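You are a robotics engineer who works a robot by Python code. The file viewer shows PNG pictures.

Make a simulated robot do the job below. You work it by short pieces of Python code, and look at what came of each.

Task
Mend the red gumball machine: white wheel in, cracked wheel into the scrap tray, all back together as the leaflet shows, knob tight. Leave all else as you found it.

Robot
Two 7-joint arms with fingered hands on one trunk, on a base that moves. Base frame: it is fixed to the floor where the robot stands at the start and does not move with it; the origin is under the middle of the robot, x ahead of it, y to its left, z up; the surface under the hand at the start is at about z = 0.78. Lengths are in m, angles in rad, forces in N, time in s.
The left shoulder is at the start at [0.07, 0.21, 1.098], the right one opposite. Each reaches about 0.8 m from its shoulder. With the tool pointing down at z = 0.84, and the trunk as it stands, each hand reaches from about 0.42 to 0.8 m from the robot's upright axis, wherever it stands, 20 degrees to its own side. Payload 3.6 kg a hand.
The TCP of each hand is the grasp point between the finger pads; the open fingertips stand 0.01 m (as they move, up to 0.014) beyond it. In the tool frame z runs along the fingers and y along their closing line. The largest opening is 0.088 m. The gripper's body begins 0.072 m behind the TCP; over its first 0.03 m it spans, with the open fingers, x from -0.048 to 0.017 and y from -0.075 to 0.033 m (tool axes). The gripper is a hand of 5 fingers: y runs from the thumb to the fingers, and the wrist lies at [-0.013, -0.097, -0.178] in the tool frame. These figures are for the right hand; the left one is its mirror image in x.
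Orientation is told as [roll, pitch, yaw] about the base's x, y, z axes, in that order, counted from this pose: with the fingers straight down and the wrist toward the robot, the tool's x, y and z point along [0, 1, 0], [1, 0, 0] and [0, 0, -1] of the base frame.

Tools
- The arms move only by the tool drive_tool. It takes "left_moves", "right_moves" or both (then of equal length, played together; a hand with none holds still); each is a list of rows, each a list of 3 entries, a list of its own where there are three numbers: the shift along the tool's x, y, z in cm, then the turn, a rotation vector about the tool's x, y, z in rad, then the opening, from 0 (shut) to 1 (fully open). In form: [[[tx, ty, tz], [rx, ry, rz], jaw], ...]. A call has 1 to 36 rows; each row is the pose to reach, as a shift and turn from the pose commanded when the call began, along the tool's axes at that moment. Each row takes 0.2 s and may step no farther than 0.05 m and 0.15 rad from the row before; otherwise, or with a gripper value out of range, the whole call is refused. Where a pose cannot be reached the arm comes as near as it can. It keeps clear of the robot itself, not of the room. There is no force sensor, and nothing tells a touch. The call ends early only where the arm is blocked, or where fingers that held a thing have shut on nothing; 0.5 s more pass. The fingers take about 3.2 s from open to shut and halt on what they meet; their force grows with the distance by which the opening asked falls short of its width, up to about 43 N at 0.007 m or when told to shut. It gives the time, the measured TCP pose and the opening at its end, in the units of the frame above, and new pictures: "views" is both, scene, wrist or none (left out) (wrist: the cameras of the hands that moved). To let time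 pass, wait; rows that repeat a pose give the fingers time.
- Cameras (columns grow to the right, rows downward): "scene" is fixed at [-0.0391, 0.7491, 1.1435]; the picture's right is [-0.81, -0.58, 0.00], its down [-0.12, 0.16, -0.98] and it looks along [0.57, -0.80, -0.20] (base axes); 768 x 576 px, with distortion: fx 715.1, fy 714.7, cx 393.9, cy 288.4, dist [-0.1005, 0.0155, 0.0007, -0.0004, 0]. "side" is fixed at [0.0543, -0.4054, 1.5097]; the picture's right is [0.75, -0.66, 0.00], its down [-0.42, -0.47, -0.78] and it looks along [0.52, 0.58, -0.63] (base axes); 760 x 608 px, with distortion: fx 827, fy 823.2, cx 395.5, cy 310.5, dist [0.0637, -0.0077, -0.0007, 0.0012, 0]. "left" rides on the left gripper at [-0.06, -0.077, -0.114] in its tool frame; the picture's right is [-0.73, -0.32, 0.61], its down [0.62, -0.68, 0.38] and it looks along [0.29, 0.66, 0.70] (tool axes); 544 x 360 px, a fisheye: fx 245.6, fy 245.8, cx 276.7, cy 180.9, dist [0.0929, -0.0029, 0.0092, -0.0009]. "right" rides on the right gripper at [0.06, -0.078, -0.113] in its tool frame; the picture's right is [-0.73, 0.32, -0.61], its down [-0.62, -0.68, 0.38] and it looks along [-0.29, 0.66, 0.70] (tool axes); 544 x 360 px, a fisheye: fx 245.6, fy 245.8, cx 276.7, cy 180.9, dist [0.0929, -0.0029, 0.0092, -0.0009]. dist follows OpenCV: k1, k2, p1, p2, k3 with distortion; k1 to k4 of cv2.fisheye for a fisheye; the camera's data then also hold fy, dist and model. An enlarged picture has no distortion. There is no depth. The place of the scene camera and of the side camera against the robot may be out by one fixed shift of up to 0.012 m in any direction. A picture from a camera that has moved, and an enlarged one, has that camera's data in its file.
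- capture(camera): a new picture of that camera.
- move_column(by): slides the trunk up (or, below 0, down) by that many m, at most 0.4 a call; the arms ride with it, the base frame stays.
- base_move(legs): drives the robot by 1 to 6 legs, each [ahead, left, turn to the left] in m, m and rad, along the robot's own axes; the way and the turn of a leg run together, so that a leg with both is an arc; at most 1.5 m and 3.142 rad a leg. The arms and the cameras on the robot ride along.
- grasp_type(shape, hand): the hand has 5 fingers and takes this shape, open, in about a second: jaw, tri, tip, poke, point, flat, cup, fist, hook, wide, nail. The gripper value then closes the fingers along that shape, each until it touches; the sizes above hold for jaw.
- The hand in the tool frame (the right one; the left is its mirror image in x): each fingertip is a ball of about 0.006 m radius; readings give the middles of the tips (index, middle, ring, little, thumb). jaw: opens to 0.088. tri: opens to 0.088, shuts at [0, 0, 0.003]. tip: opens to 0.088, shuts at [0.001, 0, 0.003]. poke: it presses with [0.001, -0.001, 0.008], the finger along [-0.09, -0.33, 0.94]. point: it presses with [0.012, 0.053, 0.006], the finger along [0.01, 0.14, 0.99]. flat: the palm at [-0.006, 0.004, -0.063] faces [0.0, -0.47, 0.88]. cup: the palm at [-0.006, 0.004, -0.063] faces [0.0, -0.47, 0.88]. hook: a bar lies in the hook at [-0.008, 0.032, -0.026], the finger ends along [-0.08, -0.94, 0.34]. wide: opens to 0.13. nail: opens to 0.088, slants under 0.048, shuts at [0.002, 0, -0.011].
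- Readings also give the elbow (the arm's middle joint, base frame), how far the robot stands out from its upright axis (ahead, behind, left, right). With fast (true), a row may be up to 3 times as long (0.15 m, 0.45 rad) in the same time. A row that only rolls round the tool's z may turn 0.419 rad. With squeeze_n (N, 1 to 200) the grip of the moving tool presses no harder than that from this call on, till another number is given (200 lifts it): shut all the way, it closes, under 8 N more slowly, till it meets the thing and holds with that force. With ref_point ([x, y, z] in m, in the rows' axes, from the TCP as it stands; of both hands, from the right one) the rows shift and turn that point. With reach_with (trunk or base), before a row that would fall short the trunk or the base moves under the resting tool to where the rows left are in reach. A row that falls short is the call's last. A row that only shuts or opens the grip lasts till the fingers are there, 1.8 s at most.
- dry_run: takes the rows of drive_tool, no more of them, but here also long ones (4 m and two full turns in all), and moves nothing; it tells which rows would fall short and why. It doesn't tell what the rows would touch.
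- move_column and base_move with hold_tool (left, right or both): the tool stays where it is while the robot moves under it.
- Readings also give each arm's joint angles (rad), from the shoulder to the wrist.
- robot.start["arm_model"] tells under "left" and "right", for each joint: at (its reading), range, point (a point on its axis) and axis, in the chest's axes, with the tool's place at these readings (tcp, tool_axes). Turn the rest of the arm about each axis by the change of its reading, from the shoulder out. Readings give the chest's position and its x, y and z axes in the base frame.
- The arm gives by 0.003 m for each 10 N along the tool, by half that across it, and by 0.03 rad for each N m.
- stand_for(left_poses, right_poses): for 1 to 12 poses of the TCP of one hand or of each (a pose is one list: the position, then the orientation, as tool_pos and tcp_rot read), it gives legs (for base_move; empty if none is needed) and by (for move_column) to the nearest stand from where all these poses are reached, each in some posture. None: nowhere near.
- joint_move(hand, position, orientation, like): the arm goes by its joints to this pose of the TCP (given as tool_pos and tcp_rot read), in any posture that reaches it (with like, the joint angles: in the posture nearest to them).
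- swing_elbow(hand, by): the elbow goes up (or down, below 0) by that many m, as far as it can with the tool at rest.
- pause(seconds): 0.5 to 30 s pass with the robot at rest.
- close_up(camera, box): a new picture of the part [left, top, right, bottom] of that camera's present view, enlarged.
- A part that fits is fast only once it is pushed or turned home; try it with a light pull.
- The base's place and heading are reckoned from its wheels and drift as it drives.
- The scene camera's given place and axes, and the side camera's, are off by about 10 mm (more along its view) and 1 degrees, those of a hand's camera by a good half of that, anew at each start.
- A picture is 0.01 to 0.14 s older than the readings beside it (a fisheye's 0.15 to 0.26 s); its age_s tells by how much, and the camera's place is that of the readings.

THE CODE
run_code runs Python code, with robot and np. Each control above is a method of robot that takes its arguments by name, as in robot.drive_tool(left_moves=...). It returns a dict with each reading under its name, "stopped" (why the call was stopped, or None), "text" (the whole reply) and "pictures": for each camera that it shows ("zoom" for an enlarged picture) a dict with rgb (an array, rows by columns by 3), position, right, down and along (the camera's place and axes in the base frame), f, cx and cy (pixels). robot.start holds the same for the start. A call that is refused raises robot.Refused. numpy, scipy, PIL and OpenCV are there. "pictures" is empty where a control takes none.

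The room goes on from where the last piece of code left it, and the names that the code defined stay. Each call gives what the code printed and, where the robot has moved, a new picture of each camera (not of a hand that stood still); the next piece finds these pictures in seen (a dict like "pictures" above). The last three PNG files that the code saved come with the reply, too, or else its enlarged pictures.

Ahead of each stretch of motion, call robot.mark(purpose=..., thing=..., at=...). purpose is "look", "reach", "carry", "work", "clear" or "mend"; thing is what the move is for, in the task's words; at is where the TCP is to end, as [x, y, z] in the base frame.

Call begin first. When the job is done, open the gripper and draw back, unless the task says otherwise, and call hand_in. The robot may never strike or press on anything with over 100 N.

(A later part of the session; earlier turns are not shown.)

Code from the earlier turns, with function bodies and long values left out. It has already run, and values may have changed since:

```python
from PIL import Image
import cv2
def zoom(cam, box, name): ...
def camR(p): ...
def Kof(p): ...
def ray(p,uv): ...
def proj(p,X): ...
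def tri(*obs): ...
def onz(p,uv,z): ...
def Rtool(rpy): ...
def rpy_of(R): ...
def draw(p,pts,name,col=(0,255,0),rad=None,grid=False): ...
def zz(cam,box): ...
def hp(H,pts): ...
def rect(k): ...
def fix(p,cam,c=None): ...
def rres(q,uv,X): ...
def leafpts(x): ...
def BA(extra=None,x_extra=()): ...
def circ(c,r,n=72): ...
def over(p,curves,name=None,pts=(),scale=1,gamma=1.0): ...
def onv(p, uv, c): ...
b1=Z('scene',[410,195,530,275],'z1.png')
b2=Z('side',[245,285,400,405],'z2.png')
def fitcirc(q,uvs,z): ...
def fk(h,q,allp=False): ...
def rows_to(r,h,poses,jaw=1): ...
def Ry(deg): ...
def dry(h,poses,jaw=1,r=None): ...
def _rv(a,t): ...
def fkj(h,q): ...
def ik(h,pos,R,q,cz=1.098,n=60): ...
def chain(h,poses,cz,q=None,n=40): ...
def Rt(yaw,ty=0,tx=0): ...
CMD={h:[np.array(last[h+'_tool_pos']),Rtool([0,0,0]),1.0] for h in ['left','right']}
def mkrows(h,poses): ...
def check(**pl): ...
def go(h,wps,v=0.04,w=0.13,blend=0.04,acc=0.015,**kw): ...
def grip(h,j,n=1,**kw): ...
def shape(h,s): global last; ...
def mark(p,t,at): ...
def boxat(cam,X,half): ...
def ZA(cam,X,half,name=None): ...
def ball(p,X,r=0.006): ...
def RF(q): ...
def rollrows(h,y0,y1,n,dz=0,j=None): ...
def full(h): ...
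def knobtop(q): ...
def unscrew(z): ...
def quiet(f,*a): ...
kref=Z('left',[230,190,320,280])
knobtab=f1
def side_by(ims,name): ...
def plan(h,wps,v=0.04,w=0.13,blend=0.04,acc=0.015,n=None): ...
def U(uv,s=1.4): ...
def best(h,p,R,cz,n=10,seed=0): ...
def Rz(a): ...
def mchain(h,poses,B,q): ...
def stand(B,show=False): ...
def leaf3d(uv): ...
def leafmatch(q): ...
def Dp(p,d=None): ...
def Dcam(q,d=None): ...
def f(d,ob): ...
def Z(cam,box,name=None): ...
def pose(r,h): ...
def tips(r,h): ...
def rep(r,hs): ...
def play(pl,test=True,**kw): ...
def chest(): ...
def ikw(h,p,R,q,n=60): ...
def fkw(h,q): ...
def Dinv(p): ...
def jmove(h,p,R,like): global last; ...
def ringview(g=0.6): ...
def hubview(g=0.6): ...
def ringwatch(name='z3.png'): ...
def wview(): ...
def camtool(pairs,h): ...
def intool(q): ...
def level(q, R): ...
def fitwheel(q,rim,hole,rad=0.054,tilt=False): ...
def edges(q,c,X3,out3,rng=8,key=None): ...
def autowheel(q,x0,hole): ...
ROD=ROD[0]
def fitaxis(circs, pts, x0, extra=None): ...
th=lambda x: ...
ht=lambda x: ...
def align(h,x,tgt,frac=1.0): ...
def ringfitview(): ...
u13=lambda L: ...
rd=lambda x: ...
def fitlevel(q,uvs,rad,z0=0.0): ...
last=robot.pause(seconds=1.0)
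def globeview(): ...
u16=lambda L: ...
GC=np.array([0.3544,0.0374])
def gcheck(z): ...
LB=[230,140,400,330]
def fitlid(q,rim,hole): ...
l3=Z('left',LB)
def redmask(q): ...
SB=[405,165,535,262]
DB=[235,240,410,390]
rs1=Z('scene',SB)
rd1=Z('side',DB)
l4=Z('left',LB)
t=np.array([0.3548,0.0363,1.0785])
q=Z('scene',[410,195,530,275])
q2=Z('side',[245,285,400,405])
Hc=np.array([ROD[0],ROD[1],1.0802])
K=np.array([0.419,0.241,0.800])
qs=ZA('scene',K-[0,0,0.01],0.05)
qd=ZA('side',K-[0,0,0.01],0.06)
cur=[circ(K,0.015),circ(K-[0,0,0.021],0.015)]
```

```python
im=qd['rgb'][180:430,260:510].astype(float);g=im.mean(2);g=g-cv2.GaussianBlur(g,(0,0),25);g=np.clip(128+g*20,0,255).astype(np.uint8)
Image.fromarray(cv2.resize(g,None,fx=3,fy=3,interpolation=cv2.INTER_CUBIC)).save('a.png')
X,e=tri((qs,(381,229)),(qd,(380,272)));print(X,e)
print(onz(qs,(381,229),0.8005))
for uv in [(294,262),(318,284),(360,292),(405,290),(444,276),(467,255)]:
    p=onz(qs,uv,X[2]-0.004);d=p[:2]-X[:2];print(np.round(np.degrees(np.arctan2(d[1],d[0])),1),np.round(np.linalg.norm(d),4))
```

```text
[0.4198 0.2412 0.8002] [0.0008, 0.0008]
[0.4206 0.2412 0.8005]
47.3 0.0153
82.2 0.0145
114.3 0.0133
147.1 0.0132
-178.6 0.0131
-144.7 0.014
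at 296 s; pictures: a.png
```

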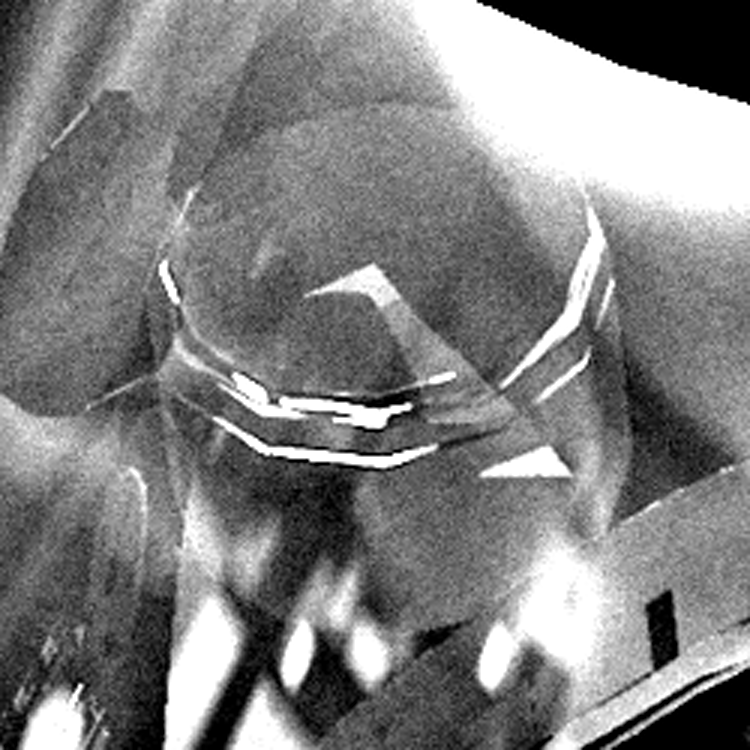

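```python
K,e=tri((qs,(381,229)),(qd,(388.3,264)));print(K,e)
sv=list(CMD['left']); CMD['left'][2]=0.55
t=np.array([K[0],K[1],0.818])
wps=[((0.3548,0.0363,1.128),None,None,0.015),((0.395,0.235,1.12),Ry(-22),None),((K[0],K[1],0.90),Ry(-18),None),(t,None,None,0.025)]
pl=plan('left',wps,v=0.045,blend=[0.02,0.09,0.04],acc=0.012)
for p,R,j in pl: print(np.round(p,3), round(np.linalg.norm(p[:2]-GC[:2]),3))
print(check(left=pl+[(np.array([K[0],K[1],0.792]),Ry(-18),0.55)]))
CMD['left']=sv
```

```text
[0.421  0.2409 0.8004] [0.0003, 0.0003]
[0.355 0.036 1.088] 0.001
[0.355 0.036 1.103] 0.001
[0.355 0.038 1.117] 0.001
[0.357 0.047 1.126] 0.01
[0.361 0.066 1.127] 0.029
[0.367 0.097 1.126] 0.061
[0.375 0.138 1.124] 0.103
[0.384 0.178 1.119] 0.143
[0.391 0.206 1.106] 0.172
[0.397 0.224 1.084] 0.192
[0.403 0.235 1.053] 0.204
[0.408 0.238 1.011] 0.208
[0.413 0.239 0.967] 0.21
[0.418 0.24  0.927] 0.212
[0.42  0.241 0.897] 0.214
[0.421 0.241 0.873] 0.214
[0.421 0.241 0.848] 0.214
[0.421 0.241 0.827] 0.214
[0.421 0.241 0.818] 0.214
True
at 296 s; pictures: scene, side
```

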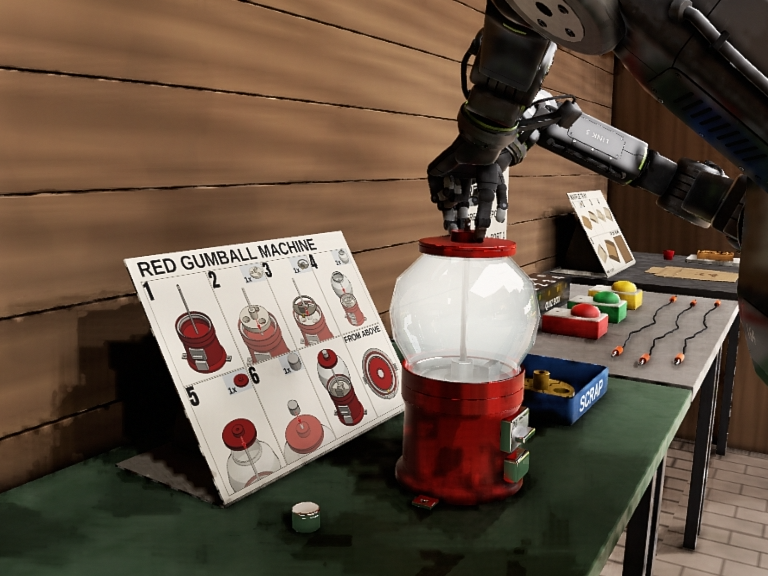

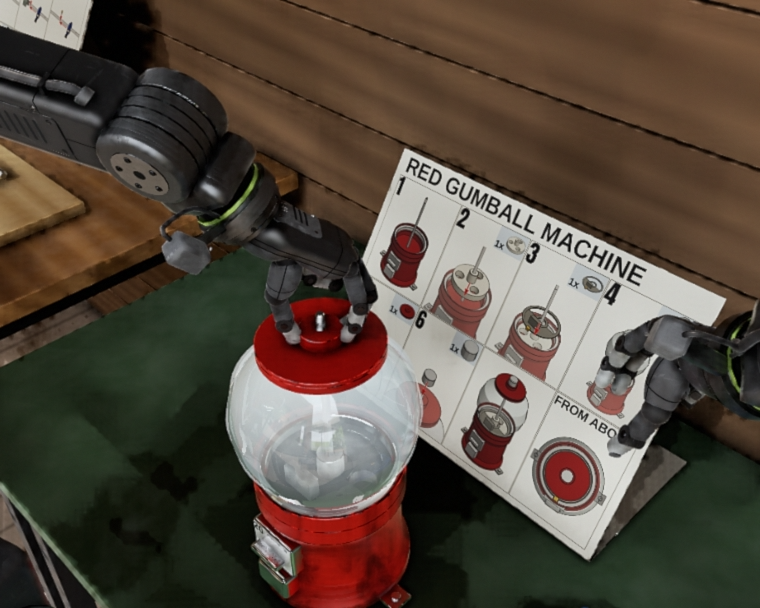

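```python
mark('clear','lid',CMD['left'][0])
grip('left',0.55)
mark('reach','knob',t)
r=play({'left':pl})
q=Z('scene',[410,195,530,275]); lidseat=q
side_by([b1['rgb'],q['rgb']],'a.png')
T=tips(last,'left');P,R_=pose(last,'left')
qs=ZA('scene',K+[0,0,0.01],0.06);ql=Z('left',[230,170,350,300])
cur=lambda q:[circ(K,0.0145),circ(K-[0,0,0.02],0.0145),ball(q,T[0]),ball(q,T[1]),ball(q,T[4])]
over(qs,cur(qs),'b.png',gamma=0.6);over(ql,cur(ql),'c.png',gamma=0.7,scale=1.5)
```

```text
t 297.4 None left [0.3553 0.0364 1.0787] w 0.0462 err [0.5 0.1 0.2] [-0.    -0.002 -0.003] chest [-0.0851, -0.0178, 1.0978]
t 301.7 None left [0.4212 0.2404 0.8177] w 0.0485 err [ 0.2 -0.5 -0.3] [-0.     0.005  0.003] chest [-0.0841, -0.0173, 1.0987]
at 302 s; pictures: scene, left, side, a.png, b.png, c.png
```

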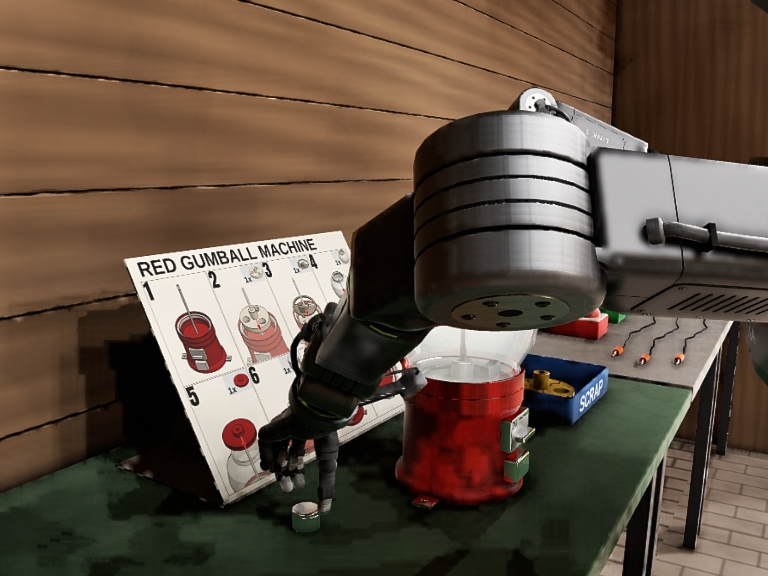

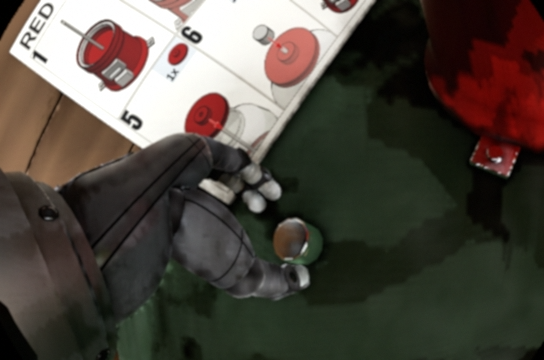

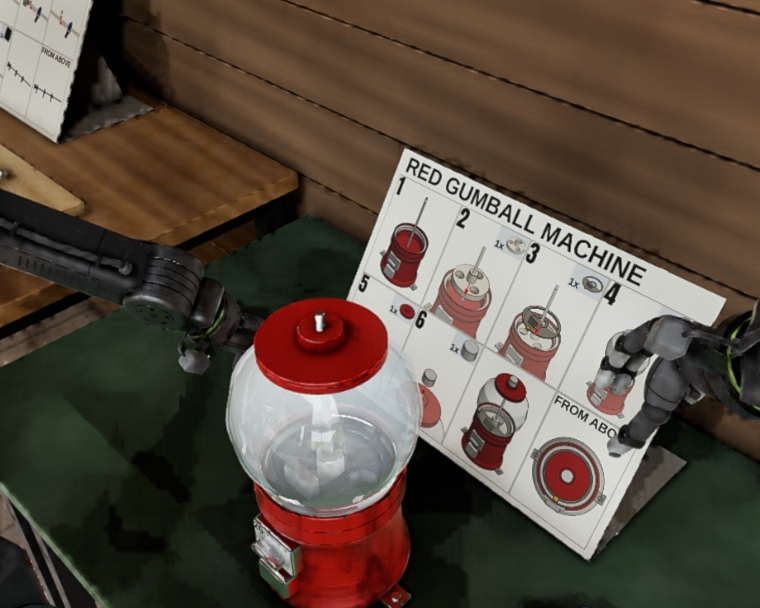

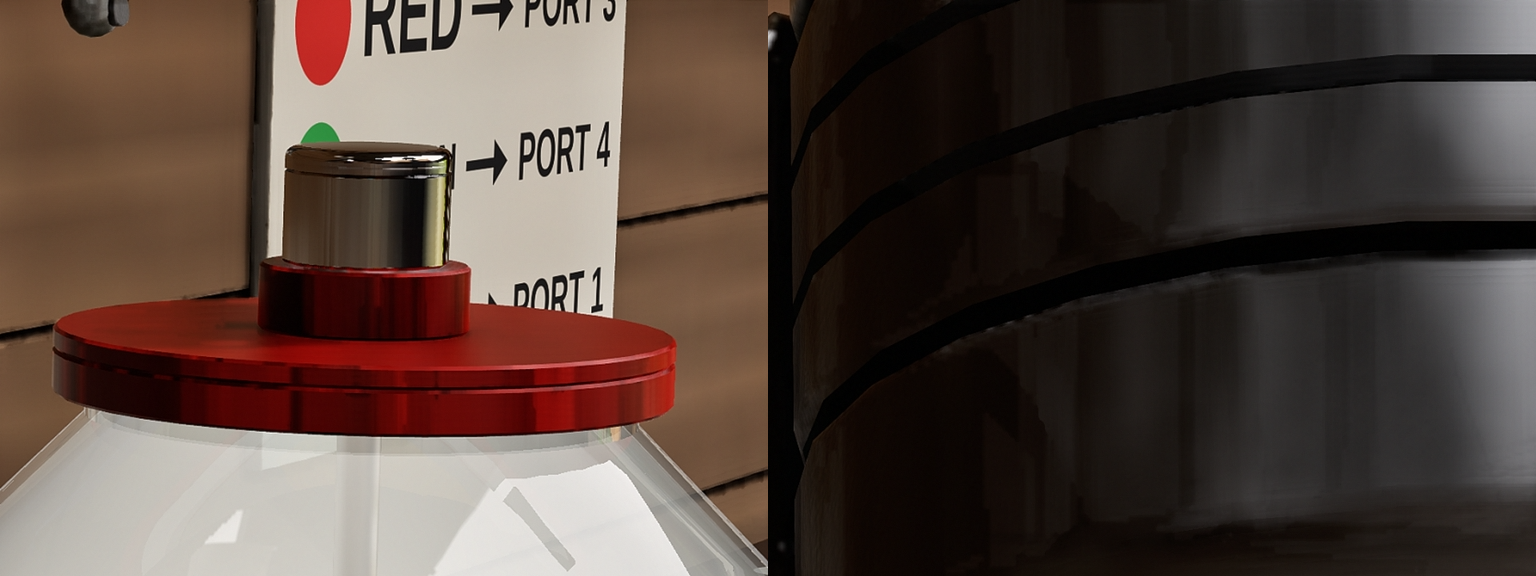

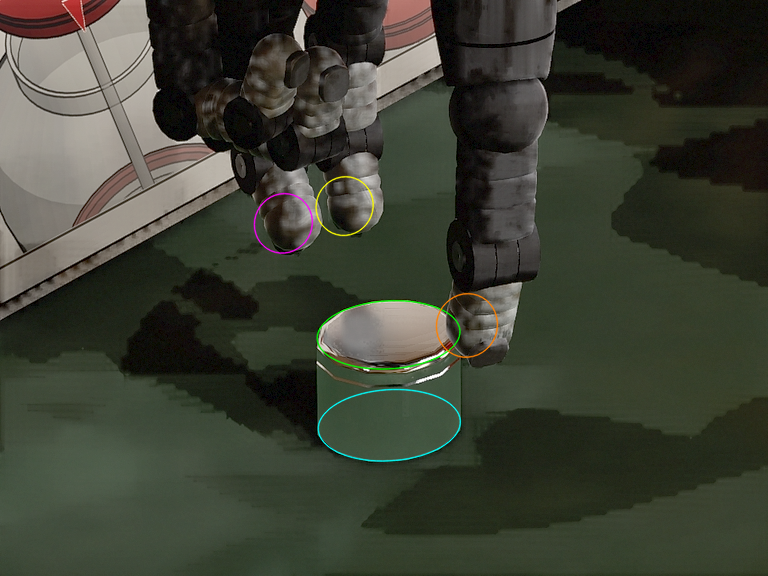

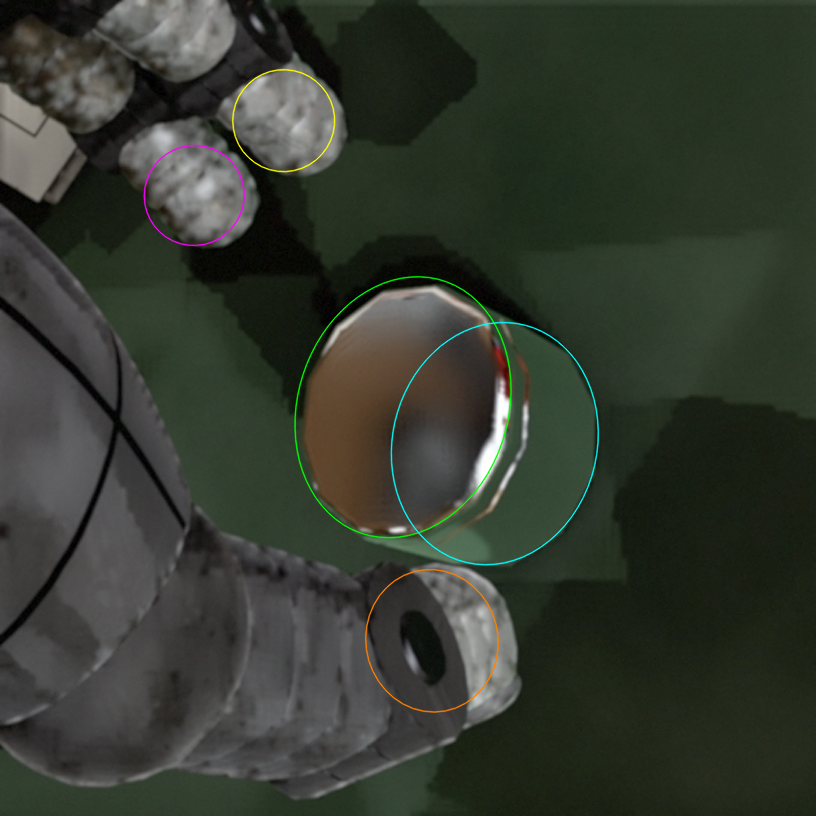

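```python
t=np.array([K[0]+0.0004,K[1]+0.0008,0.7938])
mark('reach','knob',t)
go('left',[(t,None,0.48)],v=0.012,acc=0.006)
grip('left',0.0,squeeze_n=14)
KB=[230,190,320,280]
k1=Z('left',KB);side_by([kref['rgb'],over(k1,[],gamma=0.8)],'a.png')
T=tips(last,'left');qs=ZA('scene',K+[0,0,0.0],0.05);over(qs,cur(qs),'b.png',gamma=0.6)
print(last['left_fingertips'])
```

```text
t 302.8 None left [0.4217 0.2409 0.7942] w 0.0421 err [ 0.3 -0.8  0.4] [0.001 0.003 0.003] chest [-0.084, -0.0173, 1.0987]
t 304.6 None left [0.4218 0.241  0.7942] w 0.021 err [ 0.4 -0.7  0.4] [0.001 0.003 0.003] chest [-0.084, -0.0173, 1.0987]
[[-0.0071, 0.0162, 0.0041], [0.0064, 0.0163, 0.0027], [0.0207, -0.0054, -0.05], [0.0302, -0.0078, -0.0549], [-0.0011, -0.0184, 0.0016]]
at 305 s; pictures: scene, left, side, a.png, b.png
```

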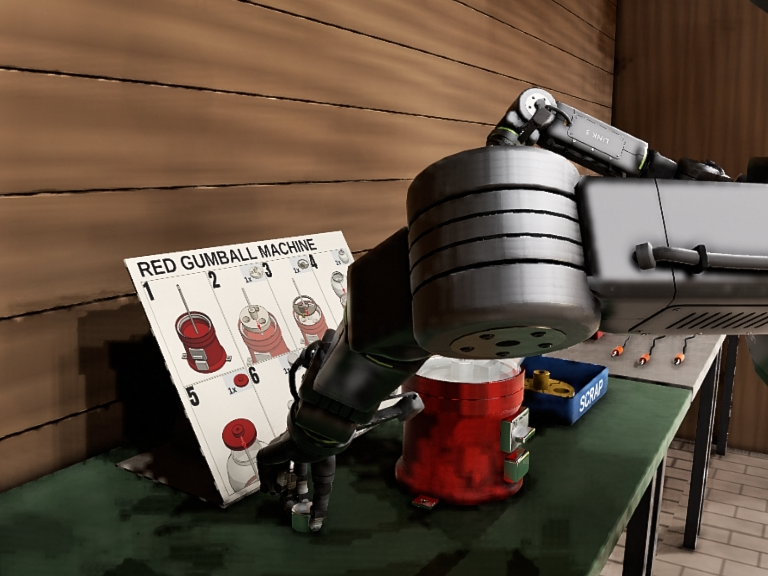

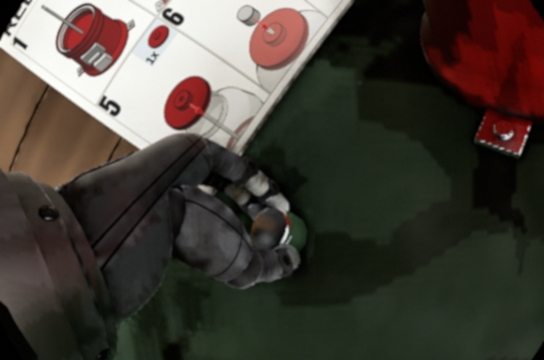

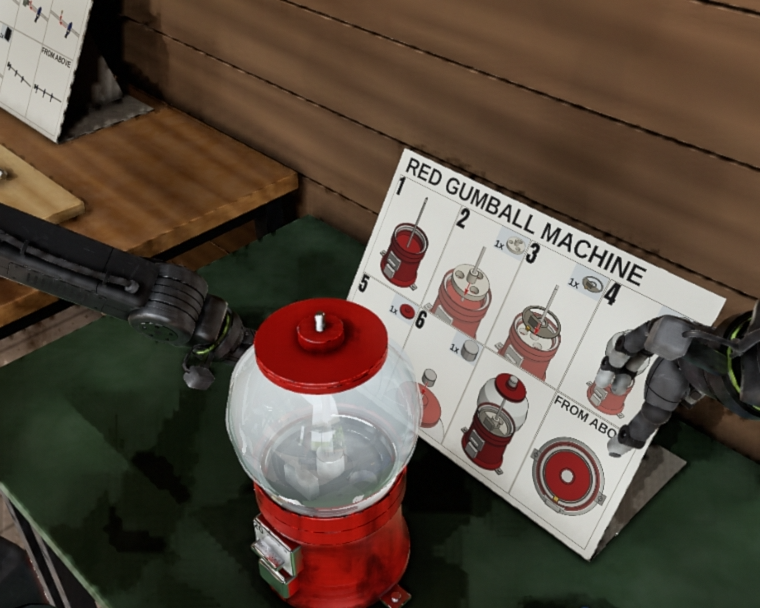

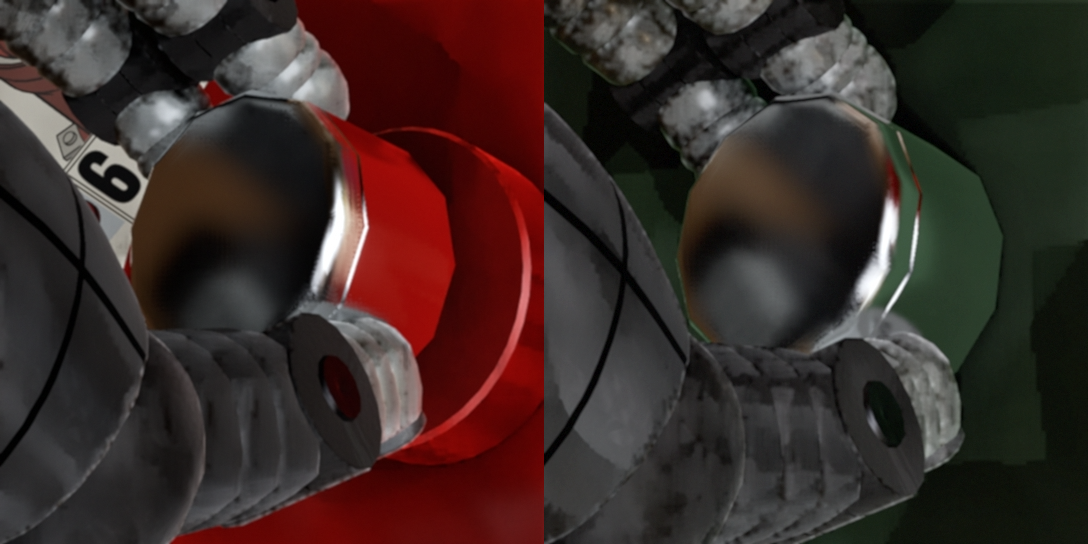

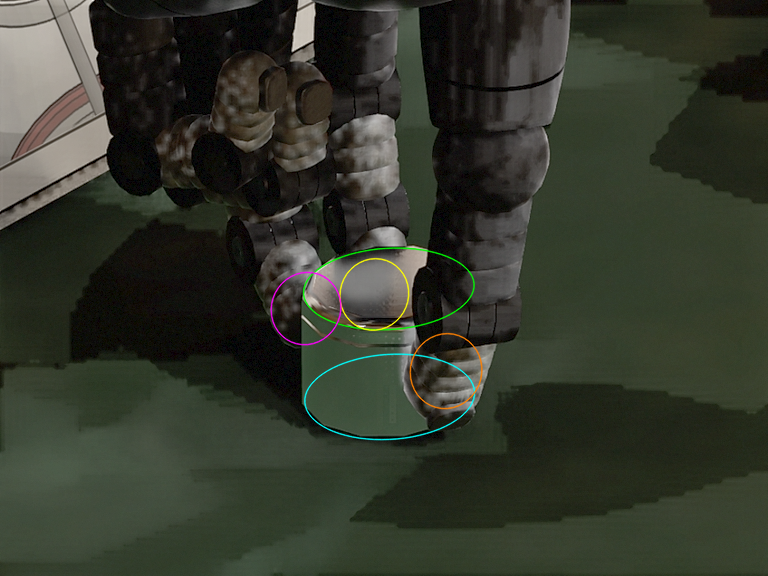

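```python
t=np.array([0.3548,0.0372,1.1125])
P0=CMD['left'][0]
wps=[((P0[0],P0[1],0.90),None,None),((0.395,0.235,1.132),Ry(-10),None),((t[0],t[1],1.132),Ry(-5),None),(t,None,None,0.012)]
pl=plan('left',wps,v=0.042,blend=[0.04,0.10,0.014],acc=0.010)
for p,R,j in pl: print(np.round(p,3), round(np.linalg.norm(p[:2]-GC[:2]),3))
a_=np.array([t[0],t[1],1.096])
print(check(left=pl+[(a_,Ry(y),0) for y in (-5,-45,-85,-45,-5,35,-5,-45,-85)]))
print(check(left=pl+[(a_,Ry(y),0) for y in (-5,-45,-100,-45,-5,50,-5,-45,-100)]))
```

```text
[0.421 0.242 0.801] 0.215
[0.421 0.242 0.818] 0.215
[0.421 0.242 0.844] 0.215
[0.421 0.242 0.88 ] 0.215
[0.419 0.241 0.92 ] 0.214
[0.415 0.24  0.96 ] 0.211
[0.41  0.239 1.001] 0.209
[0.405 0.237 1.041] 0.206
[0.4   0.231 1.075] 0.199
[0.395 0.218 1.1  ] 0.185
[0.389 0.198 1.117] 0.164
[0.382 0.171 1.128] 0.137
[0.375 0.135 1.132] 0.099
[0.367 0.097 1.132] 0.061
[0.361 0.069 1.132] 0.032
[0.357 0.05  1.132] 0.013
[0.355 0.04  1.13 ] 0.002
[0.355 0.037 1.12 ] 0.0
[0.355 0.037 1.112] 0.0
True
True
at 305 s; pictures: scene, side
```

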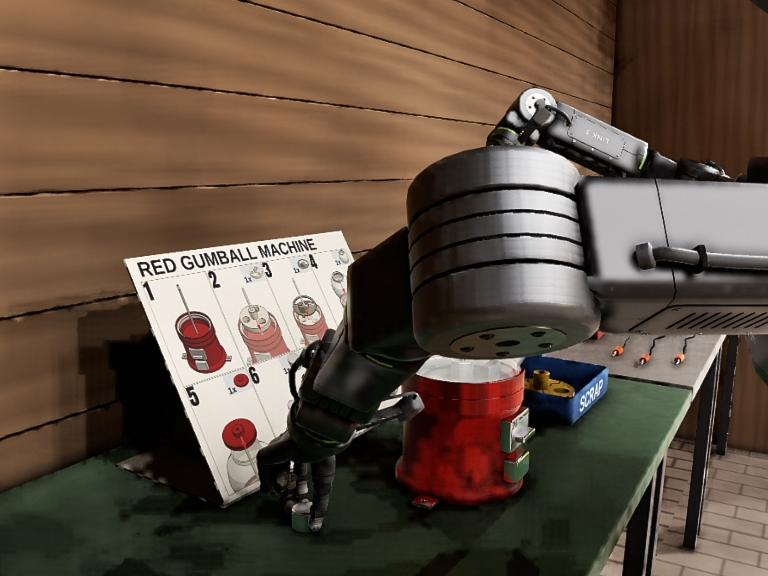

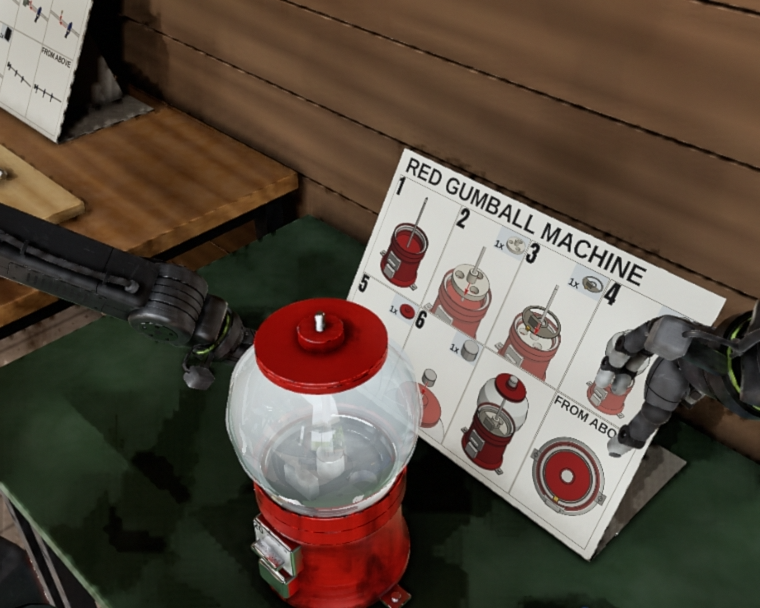

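```python
mark('carry','knob',t)
r=play({'left':pl})
SK=[428,180,508,240]; DK=[280,275,360,345]
def kview(zb,xy=None,names=('a.png','b.png')):
    xy=ROD[:2] if xy is None else xy
    a=Z('scene',SK);b=Z('side',DK);B=np.array([xy[0],xy[1],zb])
    cur=[circ(B,0.0148),circ(B+[0,0,0.0168],0.0148),circ(ROD,0.0035)]
    over(a,cur,names[0],gamma=0.75,scale=1.2);over(b,cur,names[1],gamma=0.75,scale=1.2);return a,b
a,b=kview(t[2]-0.0137)
k2=Z('left',KB);side_by([over(k1,[],gamma=0.8),k2['rgb']],'c.png')
```

```text
t 309.8 None left [0.3543 0.037  1.1129] w 0.021 err [-0.5 -0.2  0.4] [0.    0.    0.003] chest [-0.0842, -0.0189, 1.0981]
at 310 s; pictures: scene, left, side, a.png, b.png, c.png
```

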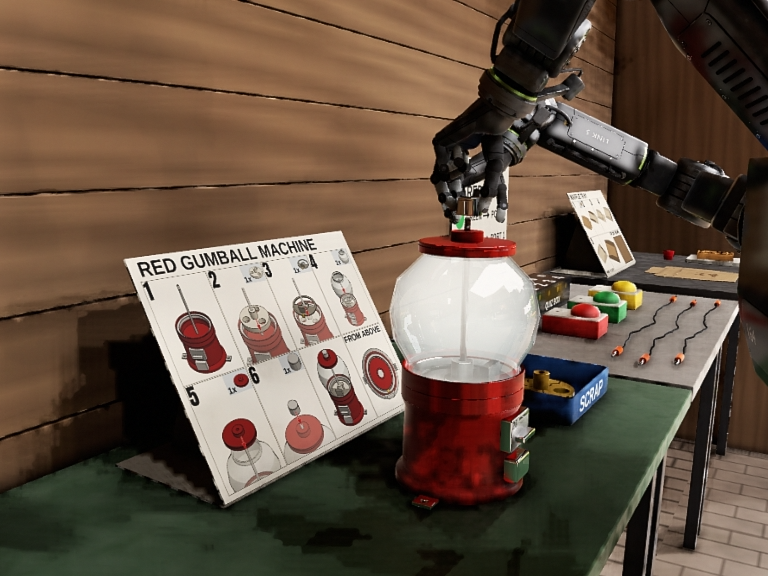

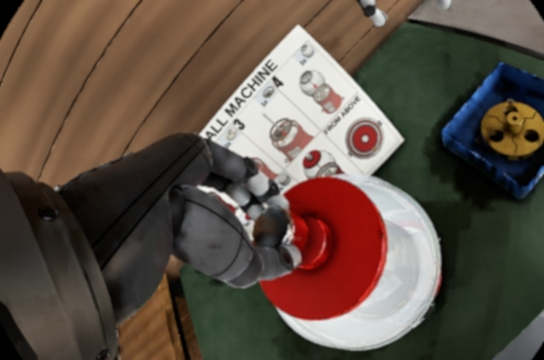

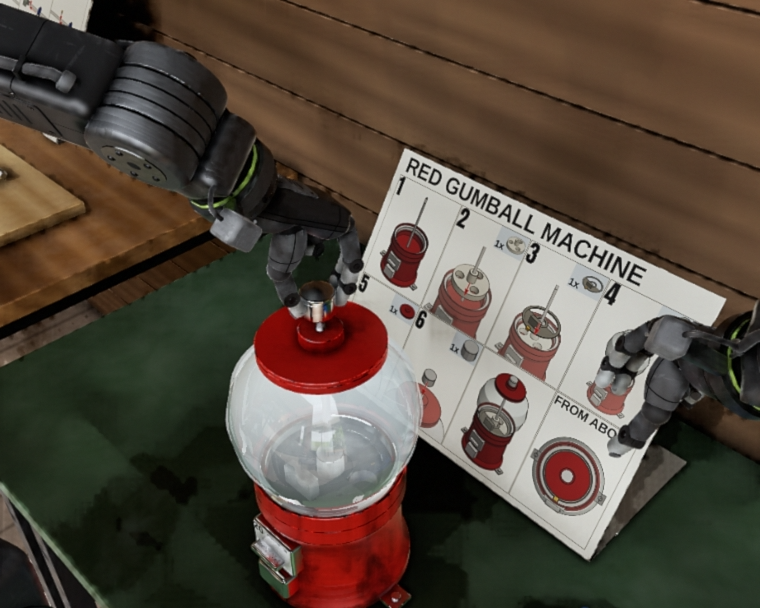

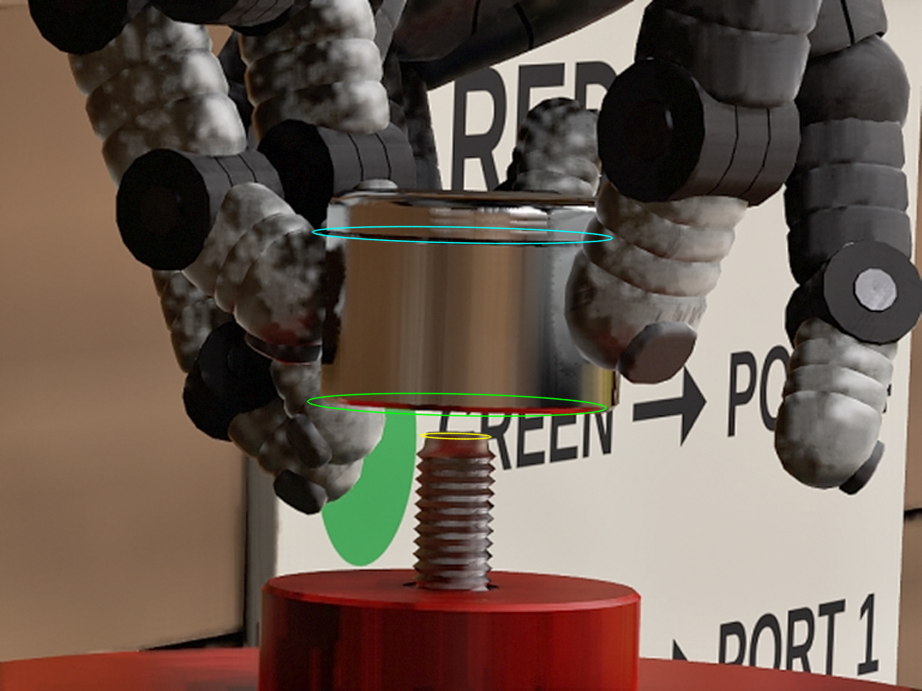

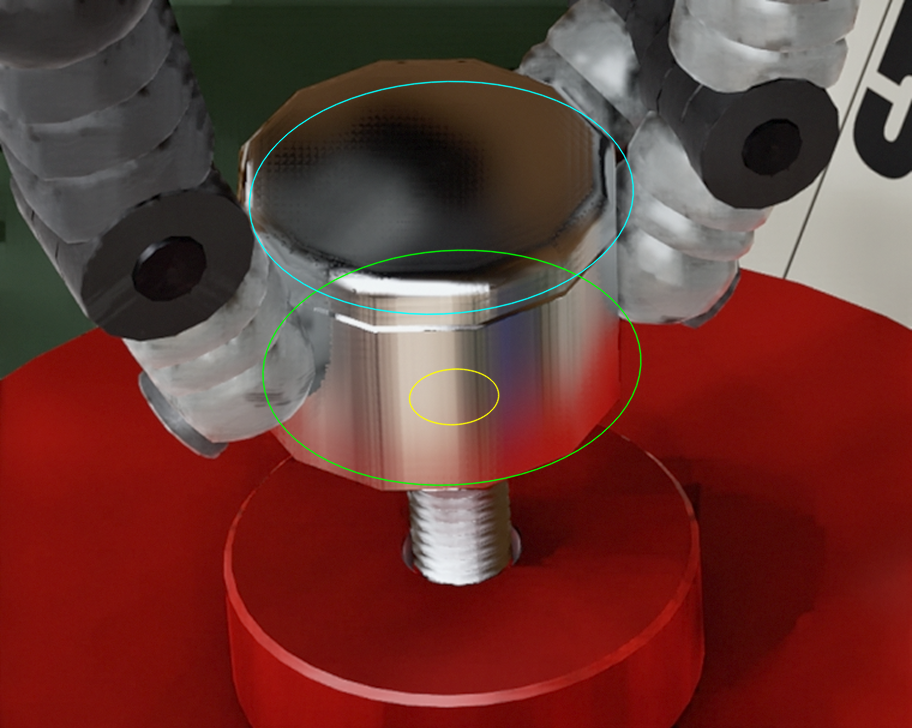

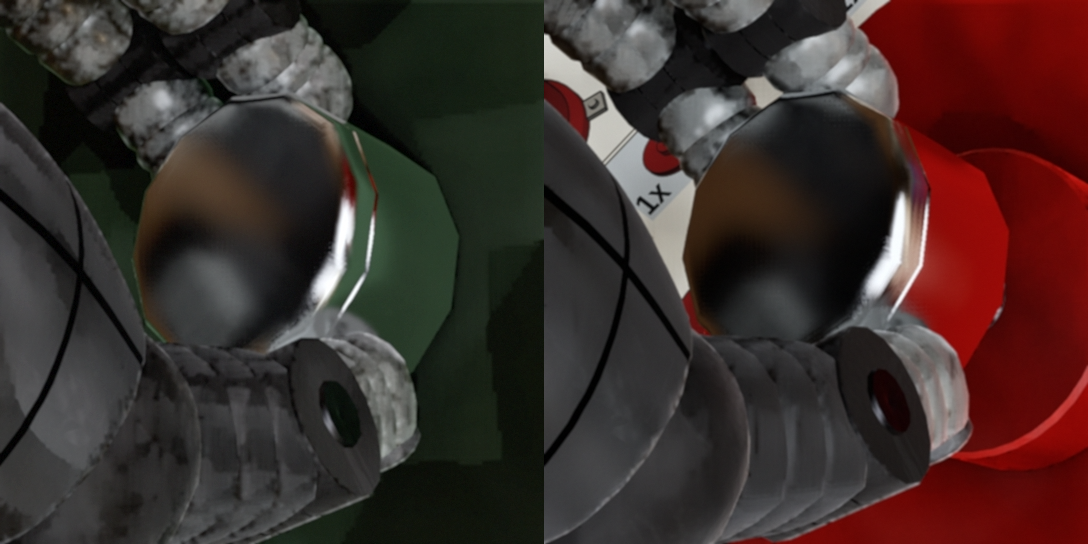

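```python
t=np.array([0.3562,0.0374,1.104])
mark('carry','knob',t)
r=go('left',[((t[0],t[1],1.1112),None,None),(t,None,None)],v=0.0025,acc=0.002,blend=0.0008)
a,b=kview(t[2]-0.0137)
k3=Z('left',KB);side_by([k2['rgb'],k3['rgb']],'c.png')
```

```text
t 311.0 None left [0.3573 0.0378 1.1047] w 0.0198 err [1.1 0.4 0.7] [0.    0.    0.003] chest [-0.0845, -0.0188, 1.0981]
at 311 s; pictures: scene, left, side, a.png, b.png, c.png
```

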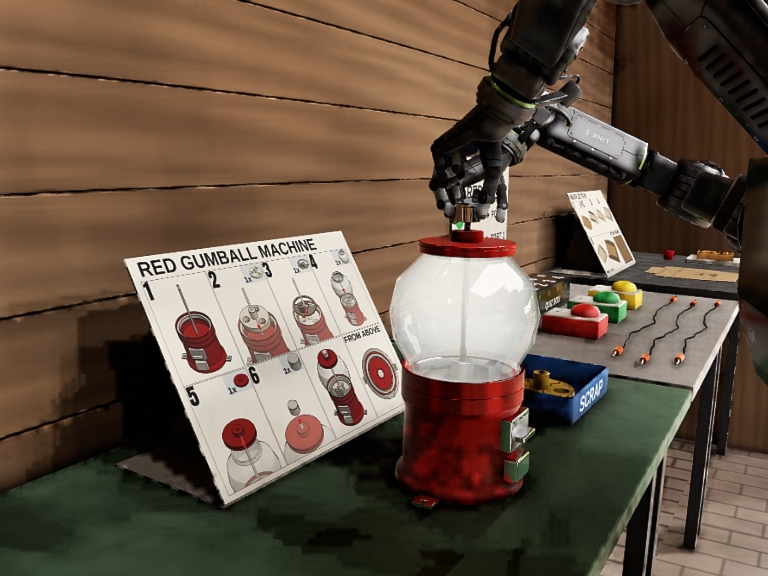

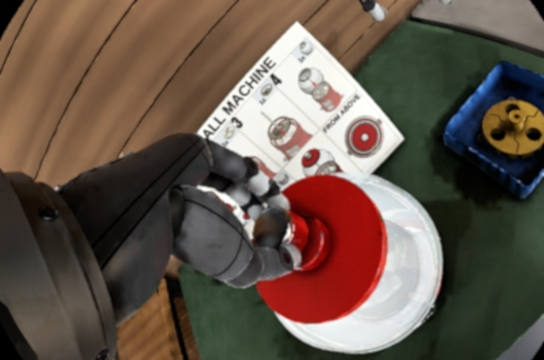

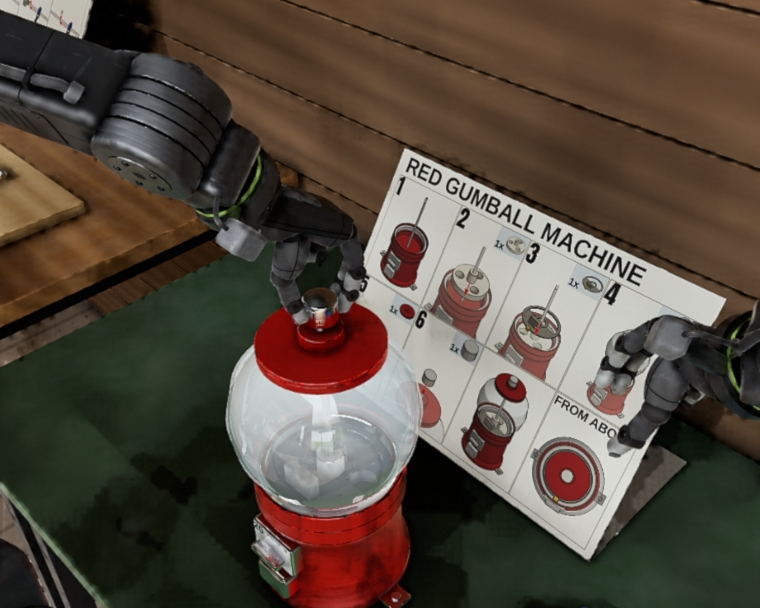

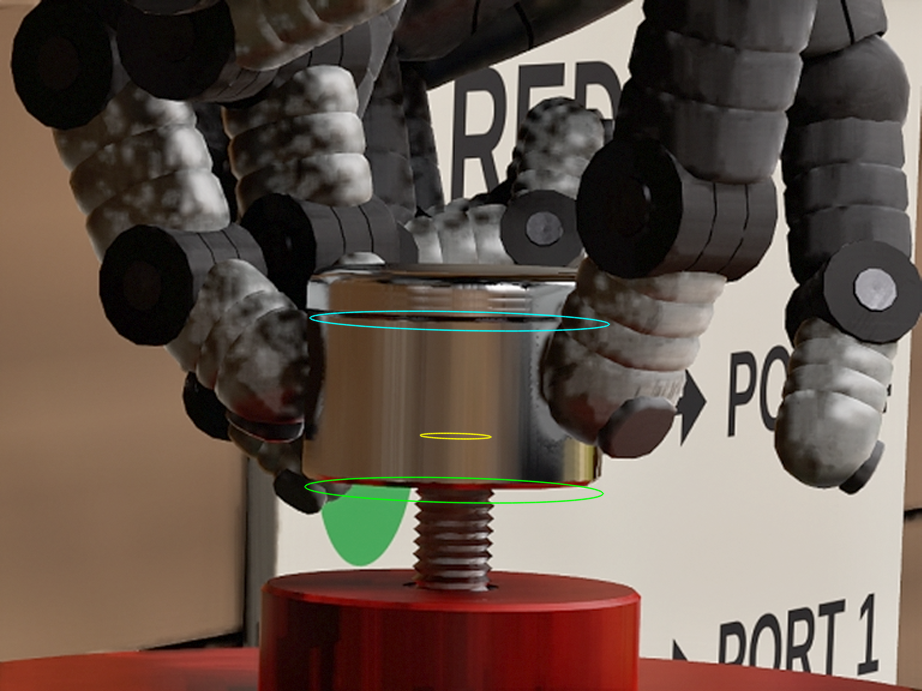

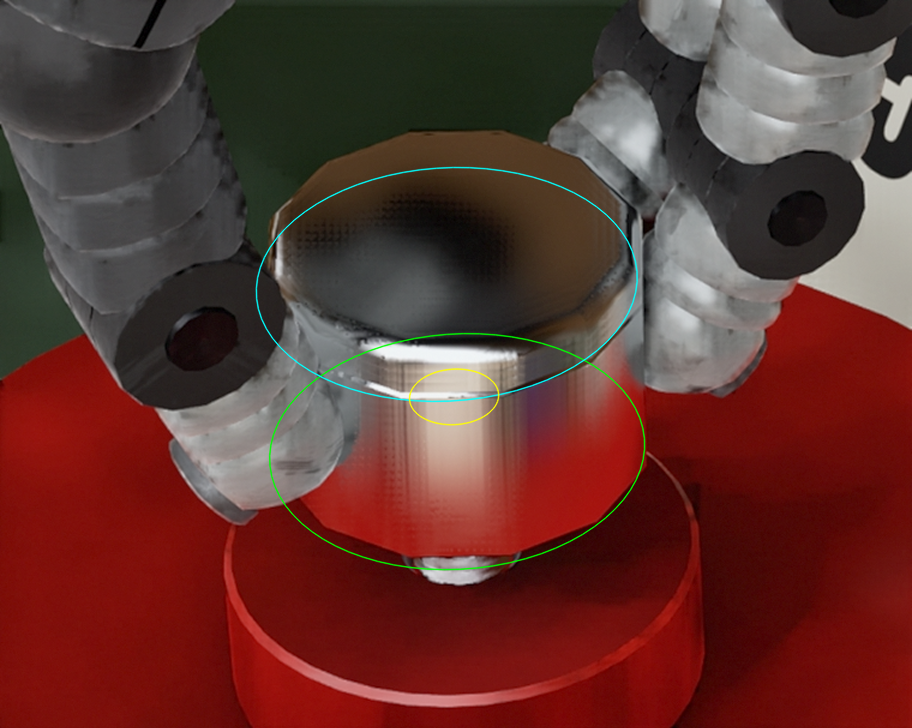

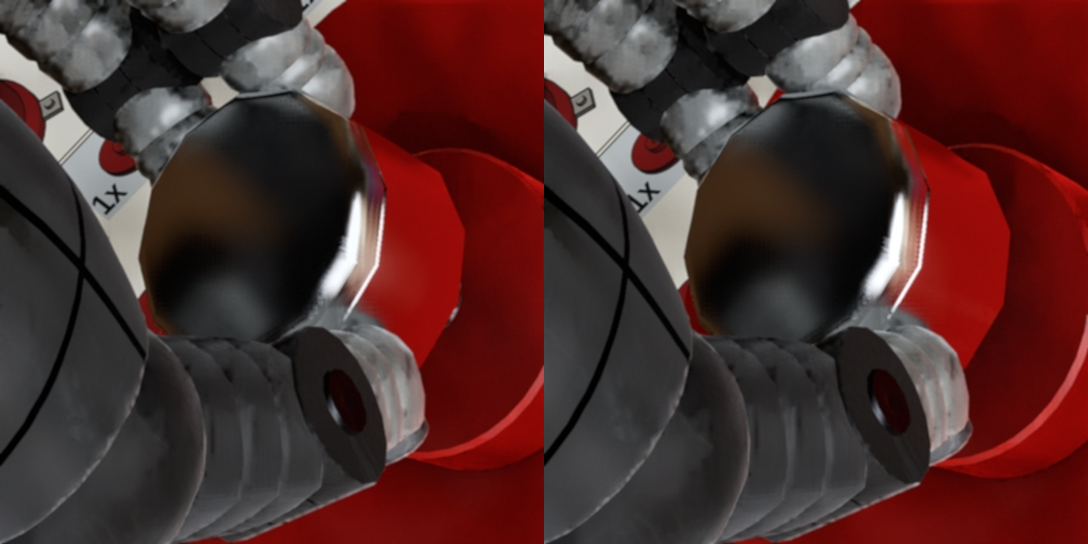

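```python
t=np.array([0.3553,0.0375,1.0968])
mark('carry','knob',t)
r=go('left',[(t,None,None)],v=0.003,acc=0.002)
a,b=kview(1.0852)
k4=Z('left',KB);side_by([k3['rgb'],k4['rgb']],'c.png')
```

```text
t 312.1 None left [0.3559 0.0381 1.0984] w 0.0199 err [0.6 0.6 1.6] [-0.    -0.002  0.003] chest [-0.0853, -0.0187, 1.0984]
at 312 s; pictures: scene, left, side, a.png, b.png, c.png
```

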